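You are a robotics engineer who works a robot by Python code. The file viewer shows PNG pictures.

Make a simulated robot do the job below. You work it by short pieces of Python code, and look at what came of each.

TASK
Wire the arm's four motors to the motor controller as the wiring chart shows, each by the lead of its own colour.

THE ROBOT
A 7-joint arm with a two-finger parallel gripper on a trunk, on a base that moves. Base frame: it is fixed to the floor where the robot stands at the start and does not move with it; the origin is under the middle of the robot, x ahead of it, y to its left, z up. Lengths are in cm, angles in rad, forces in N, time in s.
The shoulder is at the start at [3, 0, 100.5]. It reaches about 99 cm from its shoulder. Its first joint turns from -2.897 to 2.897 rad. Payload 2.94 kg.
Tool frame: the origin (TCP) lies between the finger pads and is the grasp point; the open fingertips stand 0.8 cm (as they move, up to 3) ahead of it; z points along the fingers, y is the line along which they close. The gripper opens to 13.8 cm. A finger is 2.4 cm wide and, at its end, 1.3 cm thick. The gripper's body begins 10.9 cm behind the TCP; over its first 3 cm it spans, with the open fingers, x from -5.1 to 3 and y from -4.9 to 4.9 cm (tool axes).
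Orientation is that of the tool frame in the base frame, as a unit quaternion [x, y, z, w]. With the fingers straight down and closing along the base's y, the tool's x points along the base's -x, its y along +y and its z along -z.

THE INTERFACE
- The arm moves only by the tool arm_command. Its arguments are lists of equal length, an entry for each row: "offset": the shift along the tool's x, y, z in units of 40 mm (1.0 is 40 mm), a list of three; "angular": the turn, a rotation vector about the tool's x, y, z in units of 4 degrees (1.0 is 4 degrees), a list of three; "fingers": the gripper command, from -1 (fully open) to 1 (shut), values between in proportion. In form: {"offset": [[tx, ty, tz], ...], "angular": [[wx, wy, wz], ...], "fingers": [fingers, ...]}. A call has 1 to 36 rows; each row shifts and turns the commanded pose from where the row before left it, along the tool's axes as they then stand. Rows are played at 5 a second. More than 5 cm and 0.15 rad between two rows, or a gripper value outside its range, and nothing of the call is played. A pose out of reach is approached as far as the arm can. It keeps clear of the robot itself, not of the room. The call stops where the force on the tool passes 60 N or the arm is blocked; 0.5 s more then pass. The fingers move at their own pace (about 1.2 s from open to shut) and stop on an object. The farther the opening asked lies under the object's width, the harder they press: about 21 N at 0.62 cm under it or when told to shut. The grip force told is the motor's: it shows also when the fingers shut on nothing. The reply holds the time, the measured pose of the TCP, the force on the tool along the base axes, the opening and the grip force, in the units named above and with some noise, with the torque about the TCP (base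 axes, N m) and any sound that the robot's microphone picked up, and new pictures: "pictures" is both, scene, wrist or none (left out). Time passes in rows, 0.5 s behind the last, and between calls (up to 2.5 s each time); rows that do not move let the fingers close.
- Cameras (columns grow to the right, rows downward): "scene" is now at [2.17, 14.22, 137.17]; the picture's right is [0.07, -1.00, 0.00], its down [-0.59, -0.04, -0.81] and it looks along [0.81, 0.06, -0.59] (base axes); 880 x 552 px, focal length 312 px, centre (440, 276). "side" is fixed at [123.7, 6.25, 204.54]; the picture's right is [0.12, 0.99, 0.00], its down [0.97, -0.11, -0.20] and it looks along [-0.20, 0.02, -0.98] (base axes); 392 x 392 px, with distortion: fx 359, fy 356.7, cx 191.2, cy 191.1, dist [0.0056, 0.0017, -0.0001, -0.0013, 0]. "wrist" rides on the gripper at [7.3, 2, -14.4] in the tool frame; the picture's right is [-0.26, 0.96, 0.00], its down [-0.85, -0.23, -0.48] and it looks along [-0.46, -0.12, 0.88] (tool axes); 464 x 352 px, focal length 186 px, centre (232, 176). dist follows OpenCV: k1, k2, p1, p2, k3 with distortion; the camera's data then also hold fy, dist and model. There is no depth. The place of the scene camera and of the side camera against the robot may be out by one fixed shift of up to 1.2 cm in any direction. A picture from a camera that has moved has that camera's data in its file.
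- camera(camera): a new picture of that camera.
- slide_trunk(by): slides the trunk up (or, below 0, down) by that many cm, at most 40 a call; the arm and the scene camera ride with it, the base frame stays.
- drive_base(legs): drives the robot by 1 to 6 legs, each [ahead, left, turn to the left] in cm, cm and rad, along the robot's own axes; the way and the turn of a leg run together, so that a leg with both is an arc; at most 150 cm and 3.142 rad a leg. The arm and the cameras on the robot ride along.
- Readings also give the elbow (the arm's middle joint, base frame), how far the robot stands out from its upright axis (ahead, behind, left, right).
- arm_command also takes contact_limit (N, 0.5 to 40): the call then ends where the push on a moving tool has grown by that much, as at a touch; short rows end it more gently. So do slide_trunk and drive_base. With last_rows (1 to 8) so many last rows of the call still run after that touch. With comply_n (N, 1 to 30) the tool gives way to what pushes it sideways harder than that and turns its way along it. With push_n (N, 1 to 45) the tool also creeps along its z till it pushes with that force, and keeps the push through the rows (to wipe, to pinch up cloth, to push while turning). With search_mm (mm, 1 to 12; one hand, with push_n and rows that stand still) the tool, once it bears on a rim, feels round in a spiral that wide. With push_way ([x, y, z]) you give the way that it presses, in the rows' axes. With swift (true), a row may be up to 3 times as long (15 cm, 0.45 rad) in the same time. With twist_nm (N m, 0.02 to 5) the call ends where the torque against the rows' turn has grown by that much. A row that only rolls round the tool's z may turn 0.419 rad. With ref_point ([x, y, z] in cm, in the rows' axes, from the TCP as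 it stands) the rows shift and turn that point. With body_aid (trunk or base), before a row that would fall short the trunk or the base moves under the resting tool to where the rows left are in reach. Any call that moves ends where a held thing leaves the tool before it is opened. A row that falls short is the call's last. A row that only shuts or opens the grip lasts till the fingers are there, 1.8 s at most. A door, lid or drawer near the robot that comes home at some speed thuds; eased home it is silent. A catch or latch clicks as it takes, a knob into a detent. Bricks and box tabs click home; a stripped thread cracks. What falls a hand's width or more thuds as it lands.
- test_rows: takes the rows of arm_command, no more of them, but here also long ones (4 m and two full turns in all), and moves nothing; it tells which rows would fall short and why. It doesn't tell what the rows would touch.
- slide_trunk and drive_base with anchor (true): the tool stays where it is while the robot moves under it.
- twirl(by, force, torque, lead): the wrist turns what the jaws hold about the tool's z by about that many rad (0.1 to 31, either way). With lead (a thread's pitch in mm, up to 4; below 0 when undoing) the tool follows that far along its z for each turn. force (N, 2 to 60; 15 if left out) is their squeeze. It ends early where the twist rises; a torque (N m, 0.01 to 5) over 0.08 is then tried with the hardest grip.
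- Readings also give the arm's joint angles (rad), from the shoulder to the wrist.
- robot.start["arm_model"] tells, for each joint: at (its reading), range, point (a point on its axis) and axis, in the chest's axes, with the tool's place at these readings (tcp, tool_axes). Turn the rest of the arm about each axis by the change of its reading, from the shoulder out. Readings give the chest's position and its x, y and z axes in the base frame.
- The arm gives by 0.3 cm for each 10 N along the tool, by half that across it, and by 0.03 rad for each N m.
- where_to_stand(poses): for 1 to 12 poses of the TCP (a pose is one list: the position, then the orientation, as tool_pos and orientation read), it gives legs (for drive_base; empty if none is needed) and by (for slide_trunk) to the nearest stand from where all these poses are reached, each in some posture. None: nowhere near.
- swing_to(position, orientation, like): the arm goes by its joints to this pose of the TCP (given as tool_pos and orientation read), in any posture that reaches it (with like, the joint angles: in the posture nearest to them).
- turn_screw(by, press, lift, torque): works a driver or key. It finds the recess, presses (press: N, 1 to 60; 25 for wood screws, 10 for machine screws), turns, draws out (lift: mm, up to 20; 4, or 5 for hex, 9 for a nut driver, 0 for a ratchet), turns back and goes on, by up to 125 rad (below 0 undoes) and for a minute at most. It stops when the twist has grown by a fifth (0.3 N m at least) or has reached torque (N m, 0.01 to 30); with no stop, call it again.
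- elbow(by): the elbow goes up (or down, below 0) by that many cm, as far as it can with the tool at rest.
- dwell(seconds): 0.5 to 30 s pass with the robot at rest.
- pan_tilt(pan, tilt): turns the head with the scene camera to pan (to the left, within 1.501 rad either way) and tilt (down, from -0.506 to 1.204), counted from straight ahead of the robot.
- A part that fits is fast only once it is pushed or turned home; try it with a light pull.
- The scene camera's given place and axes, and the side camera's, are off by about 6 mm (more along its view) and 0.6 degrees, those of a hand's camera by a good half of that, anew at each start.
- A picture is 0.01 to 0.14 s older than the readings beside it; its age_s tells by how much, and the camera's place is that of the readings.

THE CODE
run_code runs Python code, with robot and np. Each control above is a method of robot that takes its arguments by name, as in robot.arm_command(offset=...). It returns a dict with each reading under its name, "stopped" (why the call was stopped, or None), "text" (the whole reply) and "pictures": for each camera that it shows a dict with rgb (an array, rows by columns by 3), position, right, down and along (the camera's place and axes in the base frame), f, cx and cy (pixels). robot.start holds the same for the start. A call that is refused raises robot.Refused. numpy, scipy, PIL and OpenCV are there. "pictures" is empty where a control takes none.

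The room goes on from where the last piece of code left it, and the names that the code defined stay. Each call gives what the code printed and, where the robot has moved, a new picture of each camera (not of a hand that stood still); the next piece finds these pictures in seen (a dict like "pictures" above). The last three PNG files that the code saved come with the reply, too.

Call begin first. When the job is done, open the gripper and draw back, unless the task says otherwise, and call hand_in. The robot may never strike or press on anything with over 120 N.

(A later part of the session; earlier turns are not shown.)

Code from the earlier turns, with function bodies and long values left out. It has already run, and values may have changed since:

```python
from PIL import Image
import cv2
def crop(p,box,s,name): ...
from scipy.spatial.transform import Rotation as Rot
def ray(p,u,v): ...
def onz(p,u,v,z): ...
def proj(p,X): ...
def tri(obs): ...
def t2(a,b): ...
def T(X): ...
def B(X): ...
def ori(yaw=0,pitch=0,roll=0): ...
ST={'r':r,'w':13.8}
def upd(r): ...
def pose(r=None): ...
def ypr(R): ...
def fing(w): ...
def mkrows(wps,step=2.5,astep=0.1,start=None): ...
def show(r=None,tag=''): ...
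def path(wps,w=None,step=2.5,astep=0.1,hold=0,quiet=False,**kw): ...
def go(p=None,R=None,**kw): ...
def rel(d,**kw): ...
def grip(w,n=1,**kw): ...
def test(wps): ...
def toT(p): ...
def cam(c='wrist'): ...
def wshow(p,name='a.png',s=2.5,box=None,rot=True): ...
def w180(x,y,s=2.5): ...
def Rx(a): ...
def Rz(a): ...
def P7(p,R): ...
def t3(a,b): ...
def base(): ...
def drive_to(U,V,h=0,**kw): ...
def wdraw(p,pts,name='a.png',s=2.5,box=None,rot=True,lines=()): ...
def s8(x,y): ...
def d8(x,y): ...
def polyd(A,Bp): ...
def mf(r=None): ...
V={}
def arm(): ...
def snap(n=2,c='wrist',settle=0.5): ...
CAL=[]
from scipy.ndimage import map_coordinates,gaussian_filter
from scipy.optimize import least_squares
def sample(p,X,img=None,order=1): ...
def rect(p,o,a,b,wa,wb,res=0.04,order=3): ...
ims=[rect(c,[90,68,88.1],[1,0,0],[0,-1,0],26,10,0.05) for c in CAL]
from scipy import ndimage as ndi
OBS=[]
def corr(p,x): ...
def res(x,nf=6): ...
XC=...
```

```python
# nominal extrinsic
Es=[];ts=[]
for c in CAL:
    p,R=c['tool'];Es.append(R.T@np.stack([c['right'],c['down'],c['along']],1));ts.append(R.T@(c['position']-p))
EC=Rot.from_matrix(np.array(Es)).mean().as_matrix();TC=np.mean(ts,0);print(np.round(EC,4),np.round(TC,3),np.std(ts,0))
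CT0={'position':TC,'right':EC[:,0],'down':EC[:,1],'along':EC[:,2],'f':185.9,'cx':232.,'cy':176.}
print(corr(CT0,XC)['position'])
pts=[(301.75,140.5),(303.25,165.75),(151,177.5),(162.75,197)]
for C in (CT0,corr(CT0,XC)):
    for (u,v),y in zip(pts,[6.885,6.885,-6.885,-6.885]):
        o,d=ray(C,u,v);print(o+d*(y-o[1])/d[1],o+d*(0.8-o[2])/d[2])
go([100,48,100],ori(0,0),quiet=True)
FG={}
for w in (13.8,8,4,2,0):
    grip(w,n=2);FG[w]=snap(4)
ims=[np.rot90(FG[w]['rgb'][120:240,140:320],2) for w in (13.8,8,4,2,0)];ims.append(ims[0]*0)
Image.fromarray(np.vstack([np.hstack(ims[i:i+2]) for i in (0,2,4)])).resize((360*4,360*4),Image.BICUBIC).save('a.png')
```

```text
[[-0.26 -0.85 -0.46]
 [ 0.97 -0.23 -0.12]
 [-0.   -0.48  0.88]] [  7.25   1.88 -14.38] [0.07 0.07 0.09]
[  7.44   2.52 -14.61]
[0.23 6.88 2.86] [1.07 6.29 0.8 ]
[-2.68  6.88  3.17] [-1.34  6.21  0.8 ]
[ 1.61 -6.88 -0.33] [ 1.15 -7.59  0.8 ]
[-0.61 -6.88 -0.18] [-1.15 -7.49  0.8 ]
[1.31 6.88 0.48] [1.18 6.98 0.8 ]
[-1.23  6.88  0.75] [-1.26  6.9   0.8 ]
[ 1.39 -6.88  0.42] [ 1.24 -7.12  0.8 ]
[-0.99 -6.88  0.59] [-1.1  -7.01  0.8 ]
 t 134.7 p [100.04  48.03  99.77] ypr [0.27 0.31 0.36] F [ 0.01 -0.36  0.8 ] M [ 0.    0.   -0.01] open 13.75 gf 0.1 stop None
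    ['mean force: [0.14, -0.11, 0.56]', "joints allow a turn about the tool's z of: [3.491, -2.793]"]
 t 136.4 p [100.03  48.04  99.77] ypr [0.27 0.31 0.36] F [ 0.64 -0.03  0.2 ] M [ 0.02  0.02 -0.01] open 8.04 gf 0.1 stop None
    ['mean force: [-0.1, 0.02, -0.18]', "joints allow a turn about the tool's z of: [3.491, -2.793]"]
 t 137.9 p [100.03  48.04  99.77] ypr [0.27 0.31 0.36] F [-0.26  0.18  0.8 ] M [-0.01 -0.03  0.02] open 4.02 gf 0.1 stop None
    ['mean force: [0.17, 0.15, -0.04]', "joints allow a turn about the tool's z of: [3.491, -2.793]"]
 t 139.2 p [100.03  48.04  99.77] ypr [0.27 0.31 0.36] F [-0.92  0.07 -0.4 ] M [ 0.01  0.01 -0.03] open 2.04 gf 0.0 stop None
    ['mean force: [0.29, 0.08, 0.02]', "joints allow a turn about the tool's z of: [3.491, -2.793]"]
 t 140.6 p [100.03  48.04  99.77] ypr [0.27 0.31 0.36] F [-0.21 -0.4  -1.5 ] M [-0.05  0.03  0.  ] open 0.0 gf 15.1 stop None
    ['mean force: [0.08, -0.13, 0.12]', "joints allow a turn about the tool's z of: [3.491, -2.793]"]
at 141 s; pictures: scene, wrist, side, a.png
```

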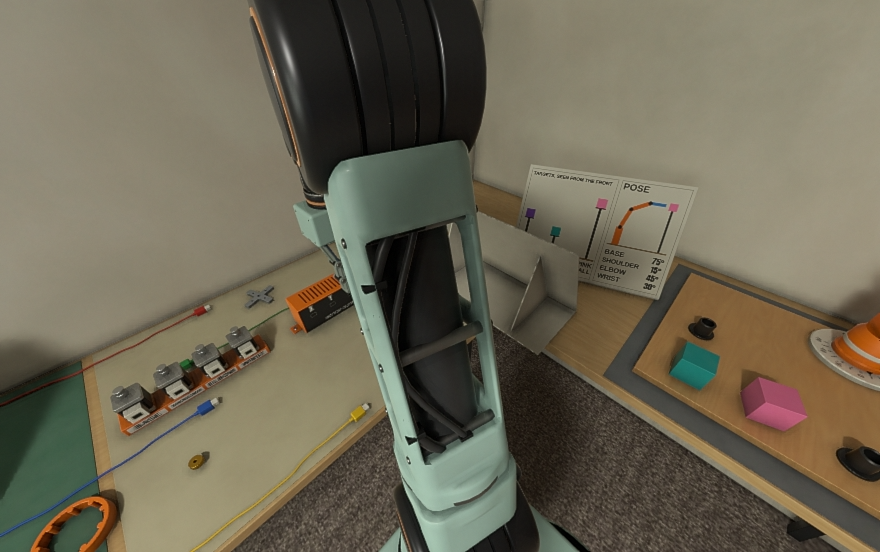

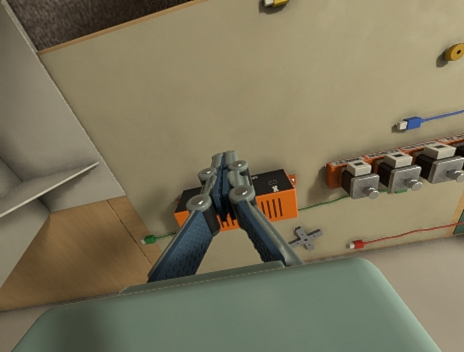

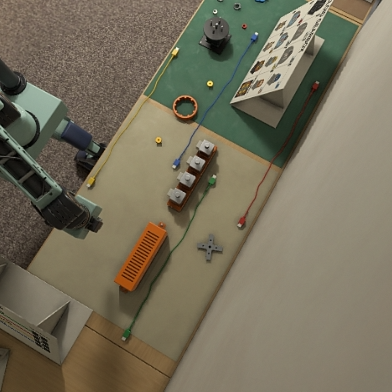

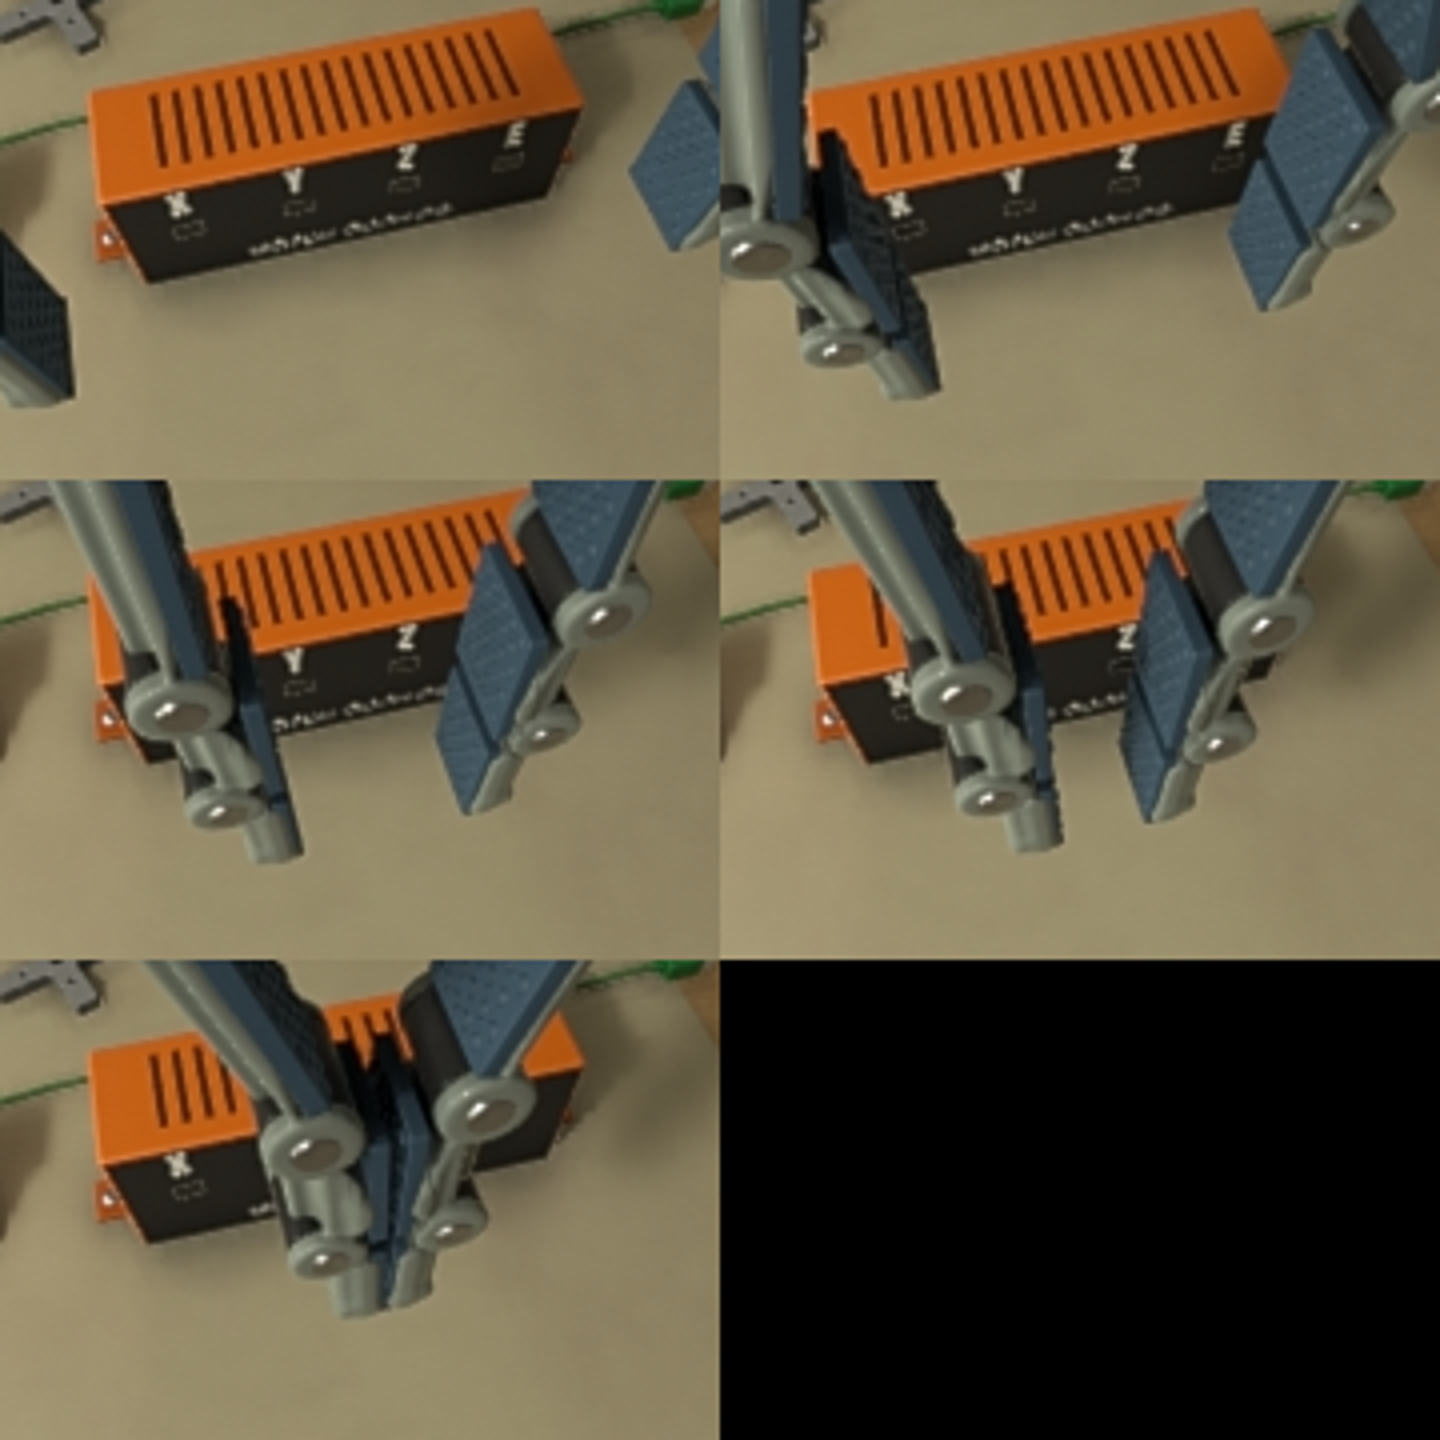

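```python
def viaTool(c,al=1.0):
    p,R=c['tool'];q=dict(c)
    C0=np.stack([c['right'],c['down'],c['along']],1);C1=R@EC
    C=C0@Rot.from_rotvec(al*Rot.from_matrix(C0.T@C1).as_rotvec()).as_matrix()
    q['position']=(1-al)*c['position']+al*(p+R@TC);q['right'],q['down'],q['along']=C.T
    return q
CAL0=list(CAL)
for al in (0,0.5,1):
    CAL=[viaTool(c,al) for c in CAL0]
    s=least_squares(res,np.r_[103,63,88.1,0,1,np.zeros(6)],loss='soft_l1',f_scale=.3)
    print(al,np.round(s.x,4).tolist(),'rms',np.sqrt(np.mean(s.fun**2)))
    e=s.fun.reshape(-1,2);print([np.round(e[[o[0]==i for o in OBS]].mean(0),2).tolist() for i in range(10)])
CAL=CAL0
for c in CAL:
    p,R=c['tool'];print(R.T@(c['position']-p)-TC,np.degrees(Rot.from_matrix(EC.T@R.T@np.stack([c['right'],c['down'],c['along']],1)).as_rotvec()))
print([np.round(FG[w]['position'],3).tolist() for w in FG])
```

```text
0 [102.4779, 62.7652, 88.0122, -0.018, 1.0105, 0.5617, -0.1998, -0.3748, -0.0001, -0.0005, -0.0018] rms 0.3919210867271192
[[0.1, 0.26], [-0.64, 0.07], [0.52, 0.16], [-0.06, 0.08], [0.08, -0.17], [0.33, -0.07], [-0.02, -0.08], [-0.25, 0.17], [-1.24, -0.34], [0.36, -0.09]]
0.5 [102.4387, 62.7483, 88.0488, -0.0145, 1.0032, 0.4968, -0.1847, -0.2669, 0.0016, 0.0035, -0.0044] rms 0.22949098081447095
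[[0.09, -0.27], [-0.2, 0.47], [0.19, -0.13], [0.16, 0.09], [-0.15, -0.01], [0.23, -0.03], [0.01, 0.02], [-0.18, 0.2], [-0.48, -0.08], [0.15, -0.07]]
1 [102.4056, 62.7275, 88.0796, -0.0106, 1.0012, 0.464, -0.1255, -0.2536, 0.0042, 0.0064, -0.0078] rms 0.33634336283843913
[[-0.0, -0.93], [0.2, 0.68], [-0.14, -0.53], [0.32, 0.05], [-0.36, 0.19], [0.07, -0.02], [-0.0, 0.07], [0.04, -0.01], [-0.03, 0.13], [-0.05, -0.03]]
[0.08 0.04 0.1 ] [ 0.02 -0.16 -0.05]
[-0.01  0.05 -0.14] [ 0.04  0.04 -0.13]
[ 0.14 -0.09  0.16] [-0.    0.02  0.09]
[-0.02  0.03 -0.07] [-0.05  0.11 -0.05]
[-0.01 -0.   -0.03] [-0.2   0.07  0.07]
[-0.01 -0.13 -0.13] [0.1  0.08 0.08]
[-0.08  0.01 -0.02] [ 0.03 -0.1  -0.05]
[-0.06  0.09  0.03] [ 0.06 -0.05  0.01]
[-0.1   0.08  0.03] [ 0.12 -0.07  0.  ]
[ 0.07 -0.08  0.08] [-0.12  0.06  0.03]
[[98.37, 40.715, 114.21], [98.37, 40.715, 114.21], [98.37, 40.715, 114.21], [98.37, 40.715, 114.21], [98.37, 40.715, 114.21]]
at 141 s; pictures: none, as the robot has not moved
```

```python
CALm=[viaTool(c,.5) for c in CAL0]
tips=[((301.75,140.5),(1,1)),((303.25,165.75),(-1,1)),((151,177.5),(1,-1)),((162.75,197),(-1,-1))]
def res2(x):
    xc=x[4:10];nz=x[13:].reshape(-1,6)
    cs=[corr(corr(c,n*[.05,.05,.05,.001,.001,.001]),xc) for c,n in zip(CALm,nz)];out=[]
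    for ci,k,uv in OBS:
        X=np.array([x[0]+(k-8)*np.cos(x[3]),x[1]+(k-8)*np.sin(x[3]),x[2]])
        out.append((proj(cs[ci],X)-uv)/0.15)
    C=corr(CT0,xc)
    for uv,(a,b) in tips: out.append((proj(C,[a*x[10],b*x[11],x[12]])-uv)/0.5)
    out.append([(x[10]-1.2)/.1,(x[11]-6.9)/.1,(x[12]-.8)/.1]);out.append(nz.ravel());out.append(xc/[.5,.5,.5,.006,.006,.006])
    return np.concatenate(out)
s=least_squares(res2,np.r_[102.4,62.7,88.05,-.014,XC,1.2,6.9,.8,np.zeros(60)],loss='soft_l1',f_scale=2)
print(np.round(s.x[:13],4).tolist(),np.std(s.x[13:].reshape(-1,6),0),np.sqrt(np.mean(s.fun**2)))
print(np.round(np.sqrt(np.diag(np.linalg.inv(s.jac.T@s.jac)))[:13],4).tolist())
XC=s.x[4:10].copy();VENT=s.x[:4].copy();CT=corr(CT0,XC);print(CT['position'])
def cal(c):
    m=viaTool(c,.5);q=corr(m,XC)
    R=np.stack([m['right'],m['down'],m['along']],1)@EC.T
    q['tool']=(m['position']-R@TC,R);return q
def look(n=3): return cal(snap(n))
# near tip corners at other openings
for w,(x0,y0),L,Rr in [(8,(720,0),(941,389),(1266,311)),(4,(0,480),(303,853),(468,815)),(2,(720,480),(1063,841),(1151,823))]:
    for (x,y) in (L,Rr):
        u=320-(x-x0)/4;v=240-(y-y0)/4;o,d=ray(CT,u,v);print(w,o+d*(1.2-o[0])/d[0])
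ST['cmd']=pose()
def blend(a,b,g):
    return a[0]+g*(b[0]-a[0]),a[1]@Rot.from_rotvec(g*Rot.from_matrix(a[1].T@b[1]).as_rotvec()).as_matrix()
def resync(): ST['cmd']=pose()
def path(wps,w=None,step=2.5,astep=0.1,hold=0,quiet=False,gain=0.0,**kw):
    if w is not None: ST['w']=w
    p,R=ST['cmd'];W=[]
    for q,Q in wps:
        p=p if q is None else np.array(q,float);R=R if Q is None else Q;W.append((p,R))
    off,ang=mkrows(W,step,astep,start=ST['cmd'])
    off+=[[0,0,0]]*hold;ang+=[[0,0,0]]*hold
    n=len(off);k=int(np.ceil(n/36));m=int(np.ceil(n/k))
    for i in range(0,n,m):
        r=upd(robot.arm_command(offset=off[i:i+m],angular=ang[i:i+m],fingers=[fing(ST['w'])]*len(off[i:i+m]),**kw))
        if r['stopped']: break
    e=pose()[0]-W[-1][0];ea=np.degrees(Rot.from_matrix(pose()[1]@W[-1][1].T).as_rotvec())
    if r['stopped'] or 'now the measured' in r['text'] or np.linalg.norm(e)>1.0 or any(k in kw for k in('push_n','comply_n')): resync()
    else: ST['cmd']=blend(W[-1],pose(),gain)
    if not quiet or r['stopped']: show(r);print('    err',e,ea)
    return r
def rel(d,**kw): return go(ST['cmd'][0]+np.array(d,float),None,**kw)
def show(r=None,tag=''):
    r=r or ST['r'];p,R=pose(r)
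    F=('Fm',T(r['mean force'])) if 'mean force' in r else ('F',T(r['force']))
    print(tag,'t',r['t'],'p',p,'ypr',ypr(R),*F,'M',T(r['torque']),'open',r['opening'],'gf',r['grasp_force'],'stop',r['stopped'])
    ex=[l for l in r['text'].split('\n') if not any(l.startswith(k) for k in('t:','tool_pos','orientation','force:','torque:','opening','grasp_force','joint angles','elbow','trunk travel','robot x','stands out','chest','head pan','mean force','joints allow','stopped in'))]
    if any(ex): print('   ',ex)
```

```text
[102.4169, 62.7497, 88.0483, -0.0118, 0.4483, -0.2169, -0.2036, 0.0007, 0.0071, -0.0057, 1.2014, 6.9334, 0.8295] [0.44 0.53 0.74 0.19 0.29 0.34] 0.5213503672494151
[0.0232, 0.0262, 0.0701, 0.0026, 0.0451, 0.0522, 0.0636, 0.0018, 0.0021, 0.0021, 0.0267, 0.0342, 0.0799]
[  7.41   2.39 -14.46]
8 [1.2  4.03 2.52]
8 [ 1.2  -4.23  2.73]
4 [1.2  2.06 2.82]
4 [ 1.2  -2.21  3.05]
2 [1.2  1.05 2.68]
2 [ 1.2  -1.22  2.96]
at 141 s; pictures: none, as the robot has not moved
```

```python
CV=[cal(V['c0']),cal(V['c1']),cal(V['c2']),cal(CAL0[5]),cal(CAL0[7]),cal(CAL0[8])]
for p,o in [([100,53,88],(0,20,0)),([107,53,88],(0,20,0))]:
    go(p,ori(*o),w=13.8);CV.append(look())
MV=[]
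go([90,52,95],ori(0,20),quiet=True)
for p,o in [([77,56,95],(0,30,0)),([76,63,95],(0,35,0)),([65,63,95],(0,35,0)),([63,56,95],(0,30,0)),([64,51,90],(0,25,0)),([75,51,90],(0,25,0))]:
    go(p,ori(*o));MV.append(look())
arm()
ims=[np.rot90(c['rgb'][0:240,60:400],2) for c in MV]
Image.fromarray(np.vstack([np.hstack(ims[i:i+2]) for i in (0,2,4)])).resize((680*2,720*2),Image.BICUBIC).save('a.png')
ims=[rect(c,[90,59.75,89],[1,-.012,0],[0,0,-1],26,9,0.04) for c in CV]
Image.fromarray(np.vstack([np.hstack(ims[i:i+2]) for i in range(0,8,2)])).save('b.png')
```

```text
t 142.7 p [99.88 52.81 88.36] ypr [-0.16 19.82 -0.12] F [0.01 0.5  0.4 ] M [-0.01  0.02 -0.01] open 13.81 gf 0.0 stop None
    err [-0.12 -0.19  0.36] [-0.18 -0.11 -0.2 ]
 t 144.1 p [107.17  52.7   88.21] ypr [-0.17 19.89  0.24] F [0.89 0.65 0.2 ] M [-0.03  0.03  0.  ] open 13.81 gf 0.0 stop None
    err [ 0.17 -0.3   0.21] [-0.11  0.23 -0.09]
 t 148.2 p [77.09 55.78 95.02] ypr [-0.17 29.59  0.19] F [0.03 0.64 0.3 ] M [ 0.04 -0.02 -0.01] open 13.81 gf 0.1 stop None
    err [ 0.09 -0.22  0.02] [-0.41  0.16 -0.07]
 t 149.8 p [76.   63.   94.98] ypr [-0.22 34.67  0.18] F [ 0.81 -0.77  1.2 ] M [0.02 0.03 0.02] open 13.81 gf 0.0 stop None
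    err [ 0.    0.   -0.02] [-0.33  0.14 -0.12]
 t 151.7 p [64.96 63.06 95.  ] ypr [-0.06 34.6   0.02] F [-0.07  0.94  0.  ] M [ 0.01 -0.03 -0.05] open 13.81 gf 0.0 stop None
    err [-0.04  0.06  0.  ] [-0.4   0.02 -0.05]
 t 153.2 p [63.2  55.87 95.  ] ypr [-0.05 30.01 -0.06] F [-0.54 -0.27  0.3 ] M [0.   0.   0.01] open 13.81 gf 0.1 stop None
    err [ 0.2  -0.13  0.  ] [ 0.01 -0.05 -0.08]
 t 154.8 p [64.15 50.9  90.05] ypr [-0.1  24.96 -0.12] F [0.26 0.32 0.5 ] M [ 0.02  0.03 -0.02] open 13.81 gf 0.0 stop None
    err [ 0.15 -0.1   0.05] [-0.04 -0.11 -0.15]
 t 156.7 p [75.1  50.76 90.03] ypr [-0.09 24.78  0.09] F [-0.26 -0.32 -0.1 ] M [-0.04 -0.01 -0.03] open 13.81 gf 0.1 stop None
    err [ 0.1  -0.24  0.03] [-0.22  0.09 -0.05]
q [-0.353, 0.201, -0.045, 2.222, -0.387, 0.326, 0.658] elbow [ 82.52  15.26 138.7 ] chest [ 86.07   2.04 104.32]
at 157 s; pictures: scene, wrist, side, a.png, b.png
```

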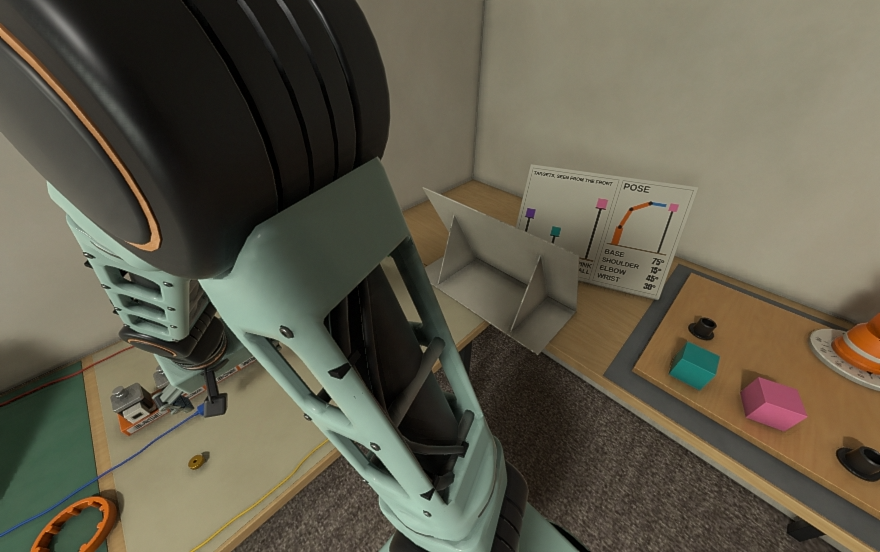

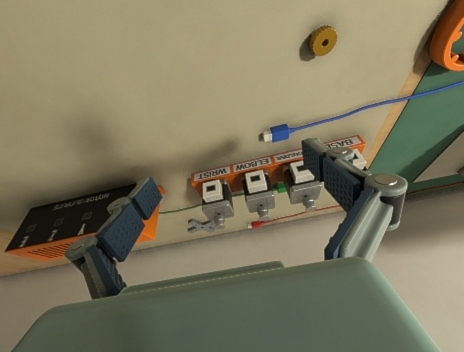

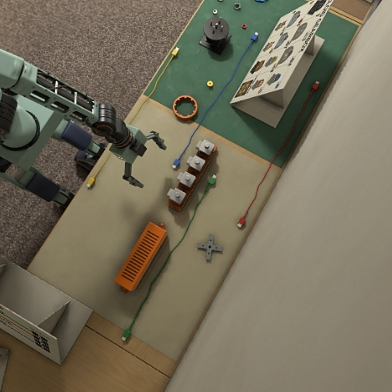

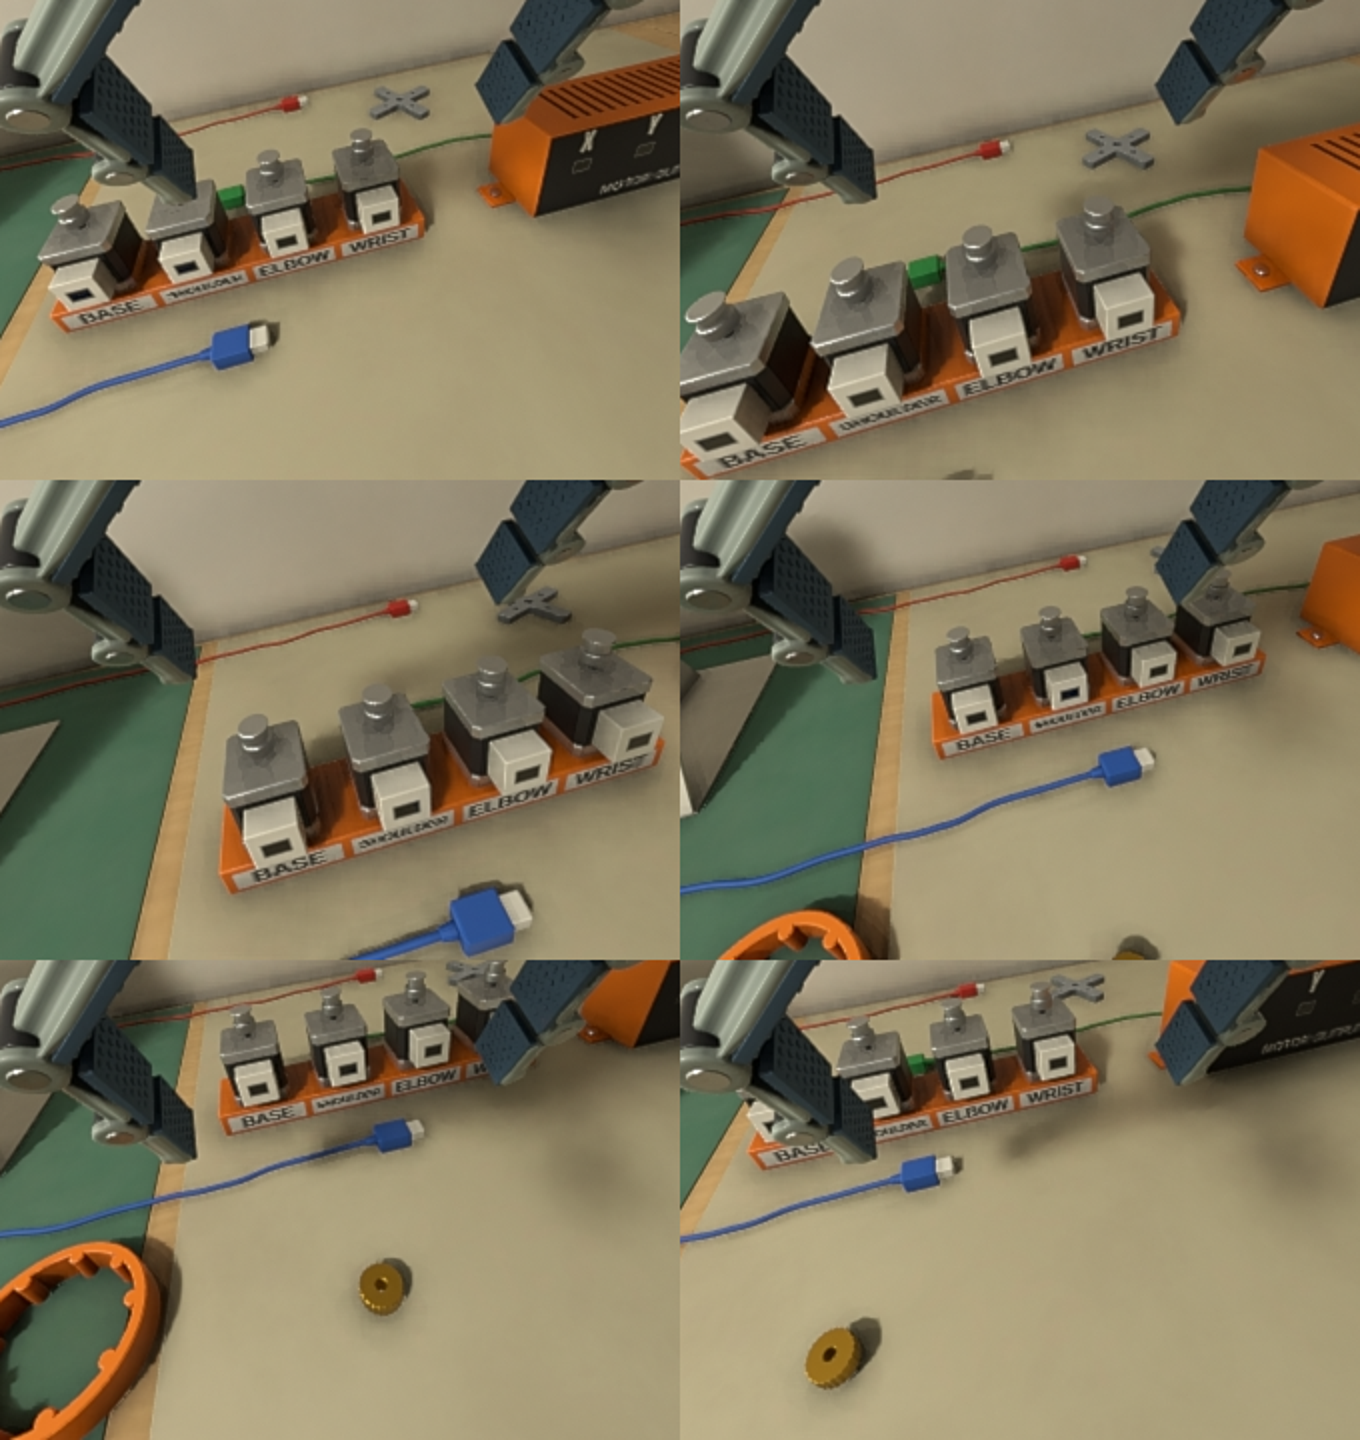

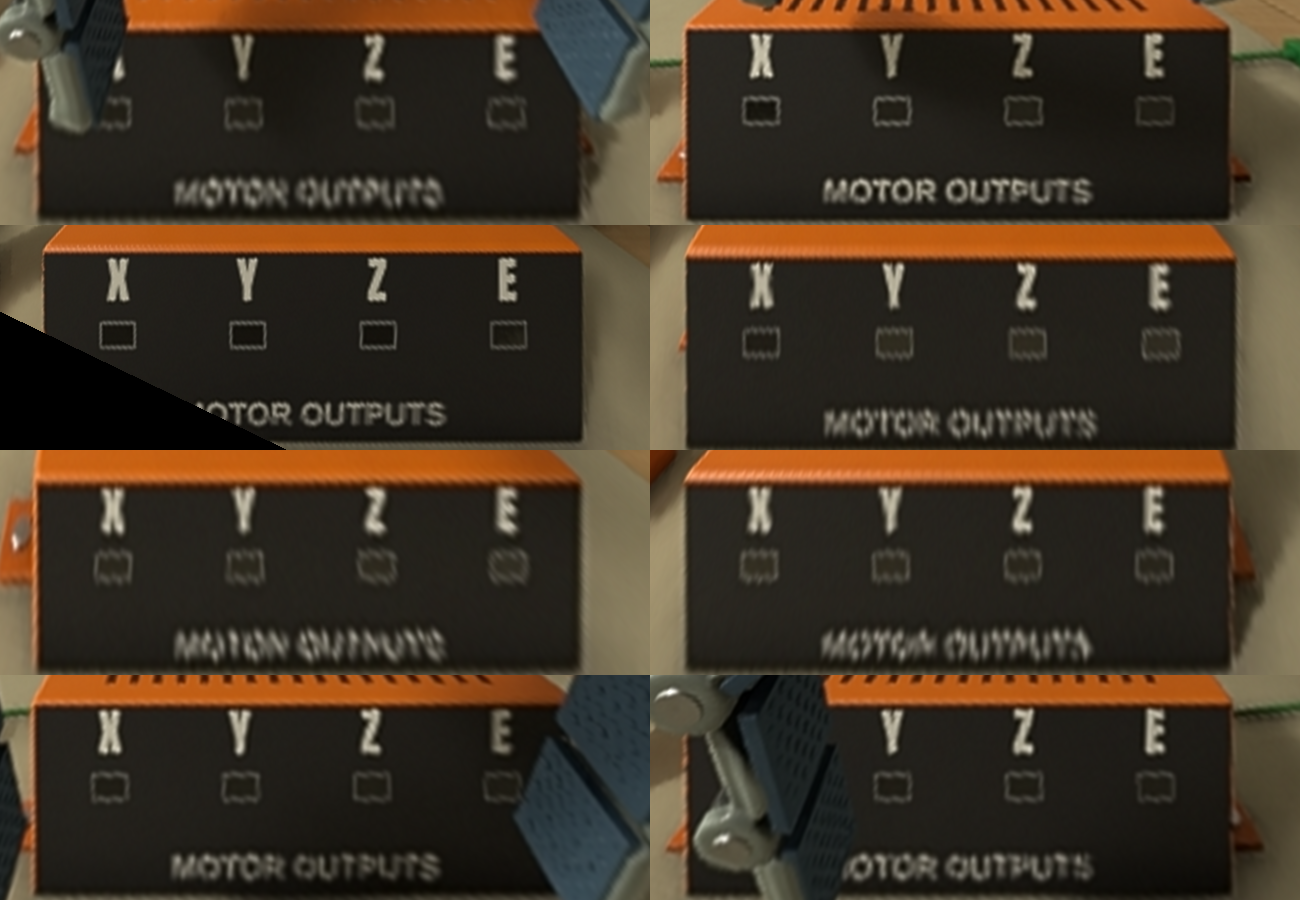

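```python
def find_ctrl(c,X0,rng=0.6):
    res=0.025;o=np.array(X0)+[-1.6,0,1.3]
    g=rect(c,o,[1,0,0],[0,0,-1],3.2,2.6,res).astype(float).mean(2)
    t=np.zeros((int(1.6/res),int(2.0/res)),np.float32);h,w=t.shape
    yy,xx=np.mgrid[:h,:w];x=np.abs(xx+.5-w/2)*res;y=np.abs(yy+.5-h/2)*res
    d=np.maximum(x-0.69,y-0.52);t=np.exp(-(d/0.1)**2).astype(np.float32)
    m=cv2.matchTemplate(g.astype(np.float32),t,cv2.TM_CCOEFF_NORMED);_,sc,_,(i,j)=cv2.minMaxLoc(m)
    return o+[(i+w/2)*res,0,-(j+h/2)*res],sc
def find_mot(c,X0):
    res=0.025;o=np.array(X0)+[-1.6,0,1.4]
    g=rect(c,o,[1,0,0],[0,0,-1],3.2,2.8,res).astype(float).mean(2)
    h,w=int(1.5/res),int(1.9/res)
    yy,xx=np.mgrid[:h,:w];x=np.abs(xx+.5-w/2)*res;y=np.abs(yy+.5-h/2)*res
    d=np.maximum(x-0.63,y-0.46);t=np.tanh(d/0.08).astype(np.float32)
    m=cv2.matchTemplate(g.astype(np.float32),t,cv2.TM_CCOEFF_NORMED);_,sc,_,(i,j)=cv2.minMaxLoc(m)
    return o+[(i+w/2)*res,0,-(j+h/2)*res],sc
SK={}
for k,n in enumerate('XYZE'):
    X=np.array([94.55+5.22*k,59.6,84.5]);ob=[]
    for c in CV:
        Y,sc=find_ctrl(c,X)
        if sc>0.5: ob.append((c,*proj(c,Y)))
    SK[n],e=tri(ob);print(n,SK[n],len(ob),e)
Xm,e=tri([(MV[0],400-287/2,240-241/2),(MV[1],400-(1003-680)/2,240-358/2),(MV[4],400-432/2,240-(1052-960)/2)]);print(Xm,e)
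for k,n in enumerate(['BASE','SHOULDER','ELBOW','WRIST']):
    X=Xm+[6.5*(k-2),0,0];ob=[]
    for c in MV:
        Y,sc=find_mot(c,X)
        if sc>0.75: ob.append((c,*proj(c,Y)))
    SK[n],e=tri(ob);print(n,SK[n],len(ob),e)
ims=[rect(c,[55,Xm[1],88],[1,-.012,0],[0,0,-1],28,8,0.04) for c in MV]
Image.fromarray(np.vstack([np.hstack(ims[i:i+2]) for i in range(0,6,2)])).save('b.png')
```

```text
X [94.53 59.6  84.59] 7 [[-0.1, -0.0], [-0.6, -0.1], [3.0, -2.5], [0.3, 0.6], [0.0, 0.4], [-0.3, 0.3], [-0.9, 0.1]]
Y [99.75 59.51 84.62] 8 [[0.0, 0.0], [-0.4, -0.0], [2.1, -2.1], [0.5, 0.5], [-0.0, 0.3], [-0.1, 0.2], [-1.0, 0.2], [-0.0, -0.0]]
Z [104.96  59.43  84.65] 8 [[0.0, -0.1], [-0.5, 0.1], [1.2, -1.7], [1.0, 0.3], [-0.2, 0.2], [-0.1, 0.1], [-1.0, 0.3], [0.1, 0.1]]
E [110.15  59.35  84.67] 8 [[-0.0, 0.0], [-0.1, 0.1], [0.6, -1.7], [1.0, 0.4], [-0.3, 0.3], [-0.1, 0.1], [-1.1, 0.4], [0.3, -0.1]]
[72.6  59.97 84.51] [[0.5, -0.4], [-0.2, 0.9], [-0.3, -0.1]]
BASE [59.44 60.02 84.66] 5 [[0.1, 0.3], [-0.2, 0.7], [-0.9, -1.0], [0.6, 0.1], [-0.1, -0.1]]
SHOULDER [66.03 59.95 84.65] 5 [[0.1, 0.3], [-0.1, 0.5], [-0.9, -0.9], [0.5, 0.1], [-0.0, -0.1]]
ELBOW [72.64 59.9  84.62] 6 [[0.1, 0.2], [-0.1, 0.6], [-1.0, -0.7], [0.6, -0.0], [-0.1, -0.2], [0.2, 0.1]]
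WRIST [79.28 59.86 84.57] 5 [[0.2, 0.2], [-0.2, 0.5], [-0.8, -0.7], [0.5, -0.1], [-0.0, 0.0]]
at 157 s; pictures: b.png
```

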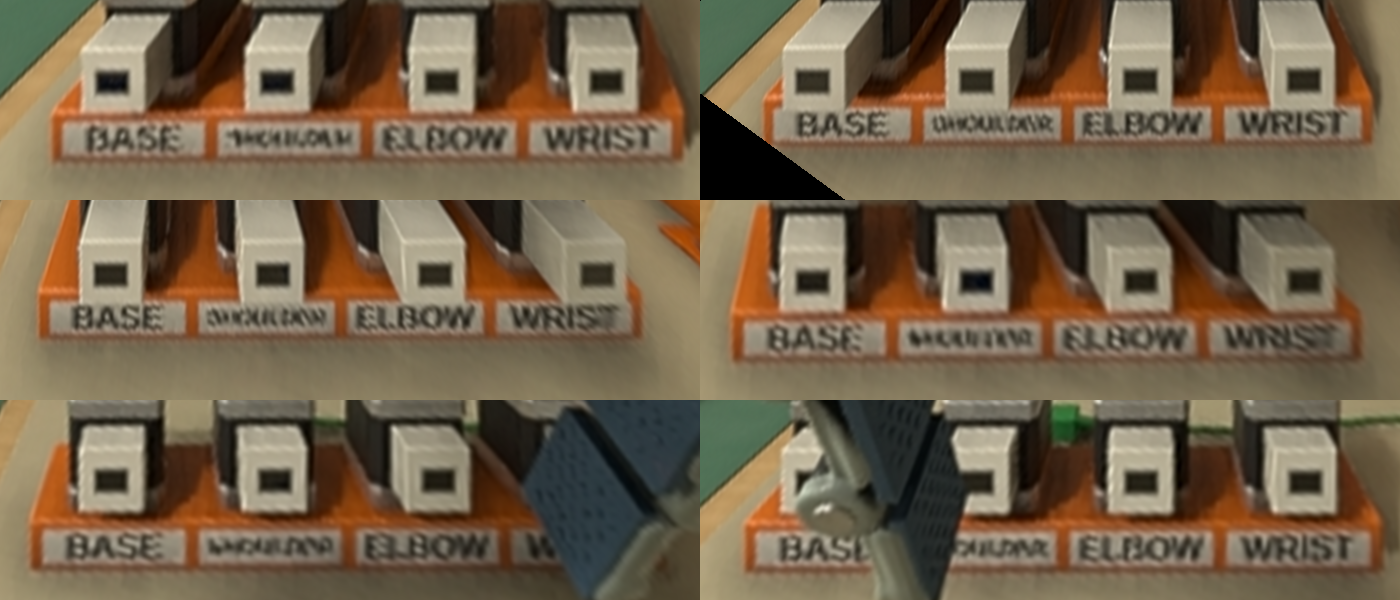

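```python
for n,(x,y) in dict(k1c=(1216,743),k1o=(1255,735),k2c=(1264,627),k2o=(1313,618),tipo=(1195,803),Lk1c=(990,800),Lk1o=(953,800),Lk2c=(957,698),Lk2o=(910,698)).items():
    u=320-(x-720)/4;v=240-(y-480)/4;o,d=ray(CT,u,v);print(n,o+d*(1.3-o[0])/d[0],o+d*(1.6-o[0])/d[0])
YS=-0.75
go([72,51,96],ori(0,12),quiet=True)
r=upd(robot.pan_tilt(pan=0.2,tilt=0.9))
go([68,53.5,95],ori(-90,12),w=6);B1=look()
go([72,52.5,92],ori(-90,12));B2=look()
arm()
def zoom(c,X,name='a.png',h=40,s=12,pts=(),lines=()):
    u,v=proj(c,X);u=int(u);v=int(v)
    wdraw(c,pts,name,s=s,box=(u-h,v-h,u+h,v+h),lines=lines)
zoom(B1,[67.8,55.4,81.3],'a.png');zoom(B2,[67.8,55.4,81.3],'b.png')
```

```text
k1c [ 1.3  -2.2  -1.04] [ 1.6  -1.97 -1.7 ]
k1o [ 1.3  -3.06 -0.97] [ 1.6  -2.79 -1.63]
k2c [ 1.3  -2.32 -4.91] [ 1.6  -2.09 -5.38]
k2o [ 1.3  -3.17 -4.86] [ 1.6  -2.89 -5.33]
tipo [ 1.3  -2.21  2.06] [ 1.6  -1.98  1.25]
Lk1c [ 1.3   2.52 -0.9 ] [ 1.6   2.51 -1.57]
Lk1o [ 1.3   3.2  -1.31] [ 1.6   3.16 -1.95]
Lk2c [ 1.3   2.62 -4.83] [ 1.6   2.61 -5.3 ]
Lk2o [ 1.3   3.28 -5.11] [ 1.6   3.24 -5.57]
 t 163.5 p [67.9  53.57 95.25] ypr [-90.37  12.01  -0.53] F [-0.01 -0.5   1.2 ] M [-0.    0.02  0.01] open 6.02 gf 0.1 stop None
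    err [-0.1   0.07  0.25] [-0.51 -0.01 -0.48]
 t 165.0 p [72.08 52.36 92.24] ypr [-90.05  12.09  -0.41] F [-0.02 -0.14  0.7 ] M [-0.    0.02 -0.02] open 6.02 gf 0.1 stop None
    err [ 0.08 -0.14  0.24] [-0.4  -0.09 -0.14]
q [-0.511, 0.497, -0.161, 1.634, -0.131, 1.105, 2.007] elbow [ 76.47  23.08 134.43] chest [ 86.16   2.06 104.32]
at 165 s; pictures: scene, wrist, side, a.png, b.png
```

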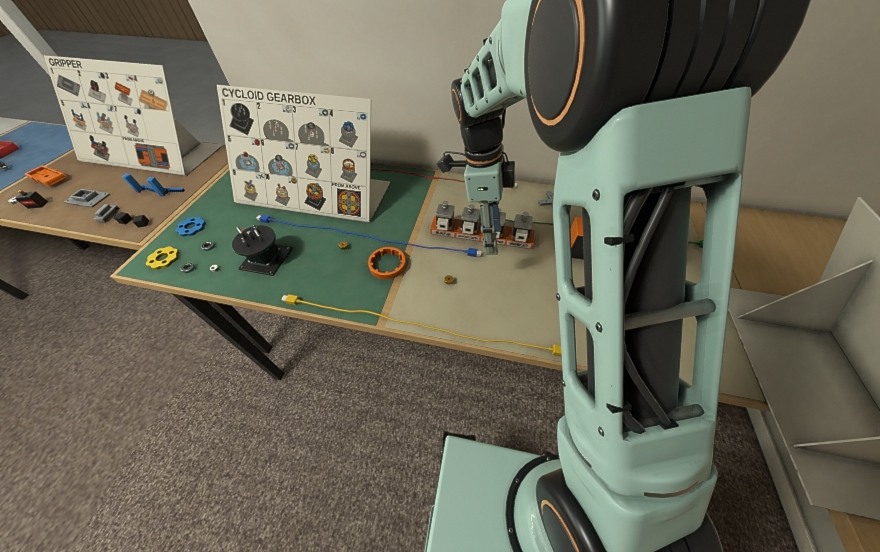

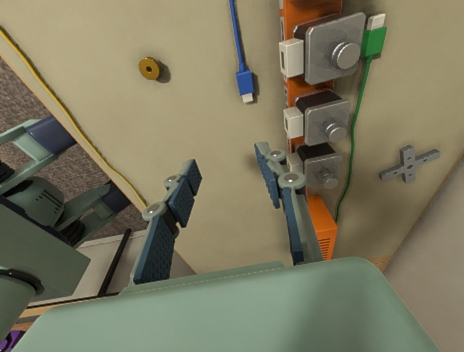

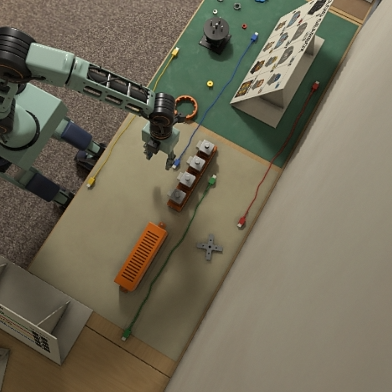

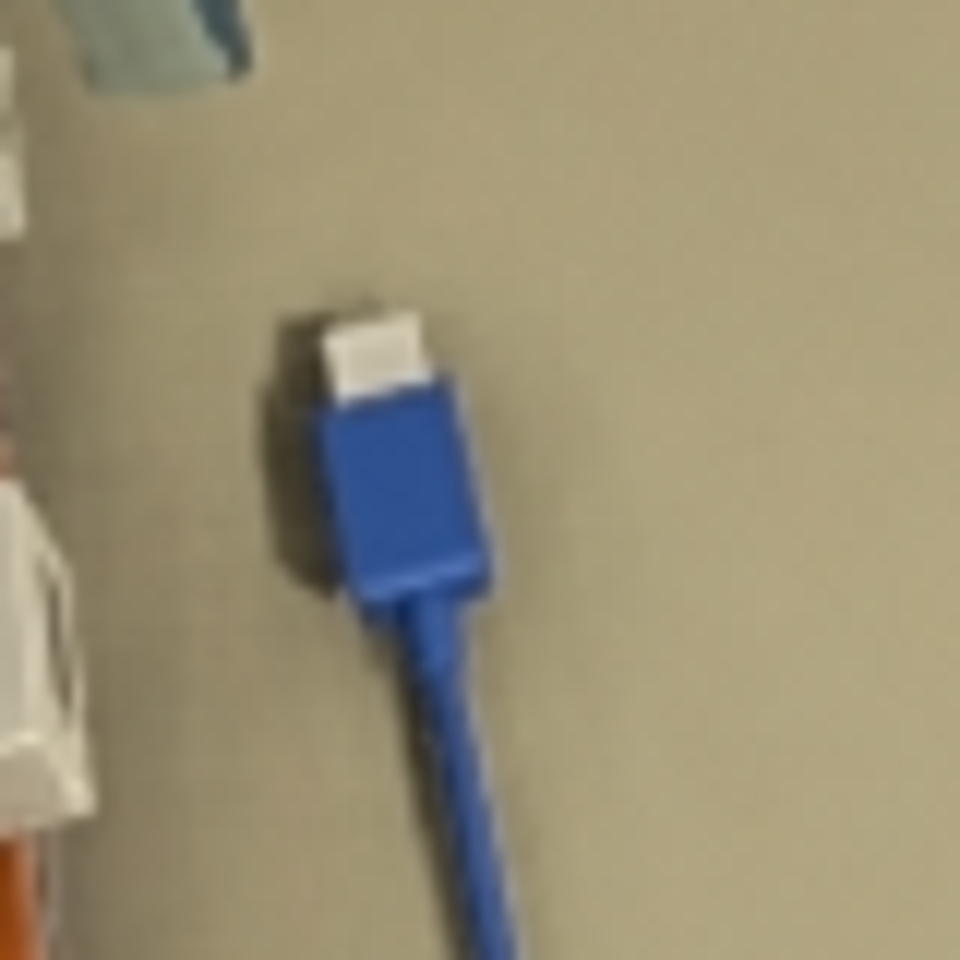

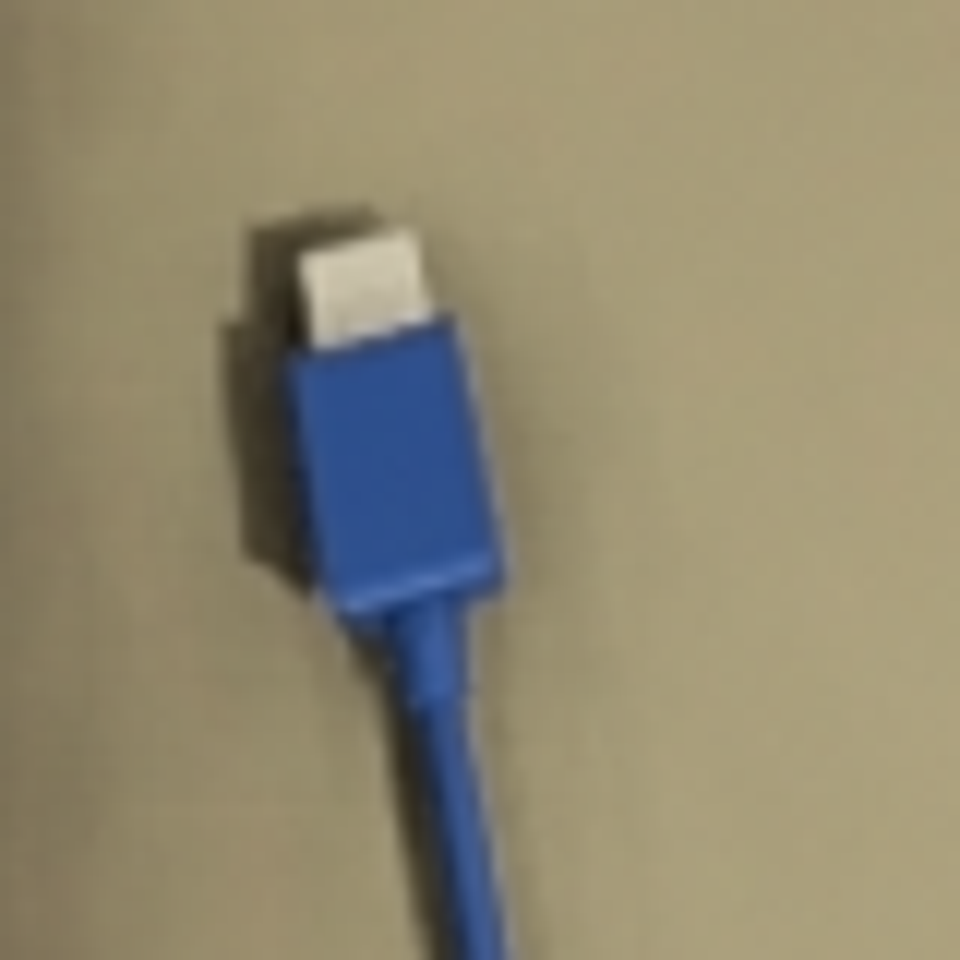

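```python
PD=dict(L=2.4,W=1.8,H=1.1,l=1.2,w=1.2,h=0.8)
def boxes(pd=None):
    d=pd or PD
    return [((-d['L']/2,-d['W']/2,-d['H']/2),(d['L']/2,d['W']/2,d['H']/2)),((d['L']/2,-d['w']/2,-d['h']/2),(d['L']/2+d['l'],d['w']/2,d['h']/2)),((-d['L']/2-1.2,-.27,-.27),(-d['L']/2,.27,.27)),((-d['L']/2-3.0,-.18,-.18),(-d['L']/2-1.2,.18,.18))]
def cover(c,box,P,R,pd=None,ss=5,blur=0.6):
    # per-face coverage of plug (pose P,R; x=nose direction)
    u,v=np.meshgrid((np.arange((box[2]-box[0])*ss)+.5)/ss+box[0],(np.arange((box[3]-box[1])*ss)+.5)/ss+box[1])
    D=((u-c['cx'])/c['f'])[...,None]*c['right']+((v-c['cy'])/c['f'])[...,None]*c['down']+c['along']
    D=D@R;o=(c['position']-P)@R
    best=np.full(u.shape,1e9);lab=np.full(u.shape,-1)
    for bi,(lo,hi) in enumerate(boxes(pd)):
        t0=(np.array(lo)-o)/D;t1=(np.array(hi)-o)/D
        tn=np.minimum(t0,t1);tf=np.maximum(t0,t1).min(-1);ax=tn.argmax(-1);tn=tn.max(-1)
        h=(tn<tf)&(tn<best);best[h]=tn[h];lab[h]=(bi*3+ax[h]) if bi<2 else 6
    out=[]
    for k in range(7):
        m=cv2.resize((lab==k).astype(np.float32),(box[2]-box[0],box[3]-box[1]),interpolation=cv2.INTER_AREA)
        out.append(gaussian_filter(m,blur))
    return np.stack(out,-1)
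def plug_lines(P,R,pd=None):
    L=[]
    for lo,hi in boxes(pd)[:2]:
        C=[np.array([x,y,z]) for x in(lo[0],hi[0]) for y in(lo[1],hi[1]) for z in(lo[2],hi[2])]
        for i in range(8):
            for b in(1,2,4):
                if not i&b: L.append((P+R@C[i],P+R@C[i|b]))
    return L
def fitbox(c,P,R,m=5):
    uv=proj(c,np.array(plug_lines(P,R)).reshape(-1,3));lo=np.floor(uv.min(0)-m).astype(int);hi=np.ceil(uv.max(0)+m).astype(int)
    return (max(lo[0],0),max(lo[1],0),min(hi[0],464),min(hi[1],352))
def plug_res(c,box,P,R,pd=None):
    I=c['rgb'][box[1]:box[3],box[0]:box[2]].astype(float);cv=cover(c,box,P,R,pd)
    rim=np.concatenate([I[0],I[-1],I[:,0],I[:,-1]]);bg=np.median(rim,0)
    cb=1-cv.sum(-1);A=cv.reshape(-1,7);Y=I.reshape(-1,3);cb=cb.ravel();s=np.ones(len(Y))
    for it in range(3):
        col=np.linalg.solve(A.T@A+1e-3*np.eye(7),A.T@(Y-(cb*s)[:,None]*bg))
        e=Y-A@col
        s=np.clip((e@bg)/(bg@bg)/np.maximum(cb,1e-3),0.3,1.02)
        sm=gaussian_filter((s*cb**2).reshape(I.shape[:2]),1.2)/np.maximum(gaussian_filter((cb**2).reshape(I.shape[:2]),1.2),1e-6)
        s=np.where(cb>0.9,s,sm.ravel())
    return (e-(cb*s)[:,None]*bg).ravel()/10
from scipy.optimize import minimize
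views=[B1,B2,MV[0],MV[2],MV[3],MV[5]]
X0=onz(B2,246,83,81.8);print(X0)
P=np.array([X0[0],X0[1],81.25]);R=Rz(0)
bx=[fitbox(c,P,R,6) for c in views]
def f(x):
    pd=dict(zip('LWHlwh',x[4:10]));nz=x[10:].reshape(-1,3)
    return np.concatenate([plug_res(c,b,x[:3]+n*.05,Rz(x[3]*20),pd) for c,b,n in zip(views,bx,nz)]+[x[10:]*2])
def lsq(f,x0,h=0.02,n=12,fs=1.5):
    def jac(x):
        return np.stack([(f(x+h*e)-f(x-h*e))/(2*h) for e in np.eye(len(x))],1)
    return least_squares(f,x0,jac=jac,loss='soft_l1',f_scale=fs,max_nfev=n)
import time;t=time.time()
s=lsq(f,np.r_[P,0,list(PD.values()),np.zeros(18)],n=8)
print(time.time()-t,s.x[:10],s.x[10:].reshape(-1,3))
def overlay(c,lines,X,h=25,s=8):
    u,v=np.clip(proj(c,X),h,[464-h,352-h]).astype(int);box=(u-h,v-h,u+h,v+h)
    im=np.array(Image.fromarray(c['rgb']).crop(box).resize((2*h*s,2*h*s),Image.BICUBIC))
    g=lambda X:tuple(np.round((proj(c,X)-box[:2])*s-.5).astype(int).tolist())
    for l in lines: cv2.line(im,g(l[0]),g(l[1]),l[2] if len(l)>2 else (255,0,255),1)
    return np.rot90(im,2)
pd=dict(zip('LWHlwh',s.x[4:10]));ims=[overlay(c,plug_lines(s.x[:3]+n*.05,Rz(s.x[3]*20),pd),P,s=10) for c,n in zip(views,s.x[10:].reshape(-1,3))]
Image.fromarray(np.vstack([np.hstack(ims[:3]),np.hstack(ims[3:])])).save('a.png')
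```

```text
[67.94 56.27 81.8 ]
77.9475212097168 [68.05 56.21 80.98 -0.02  2.26  1.7   0.95  1.06  1.14  0.41] [[-2.18  0.08 -0.71]
 [ 1.11 -0.22  1.16]
 [-0.11 -1.15 -0.62]
 [-2.14  1.17 -0.38]
 [-1.23 -1.87  0.46]
 [-0.39 -1.7   0.18]]
at 165 s; pictures: a.png
```

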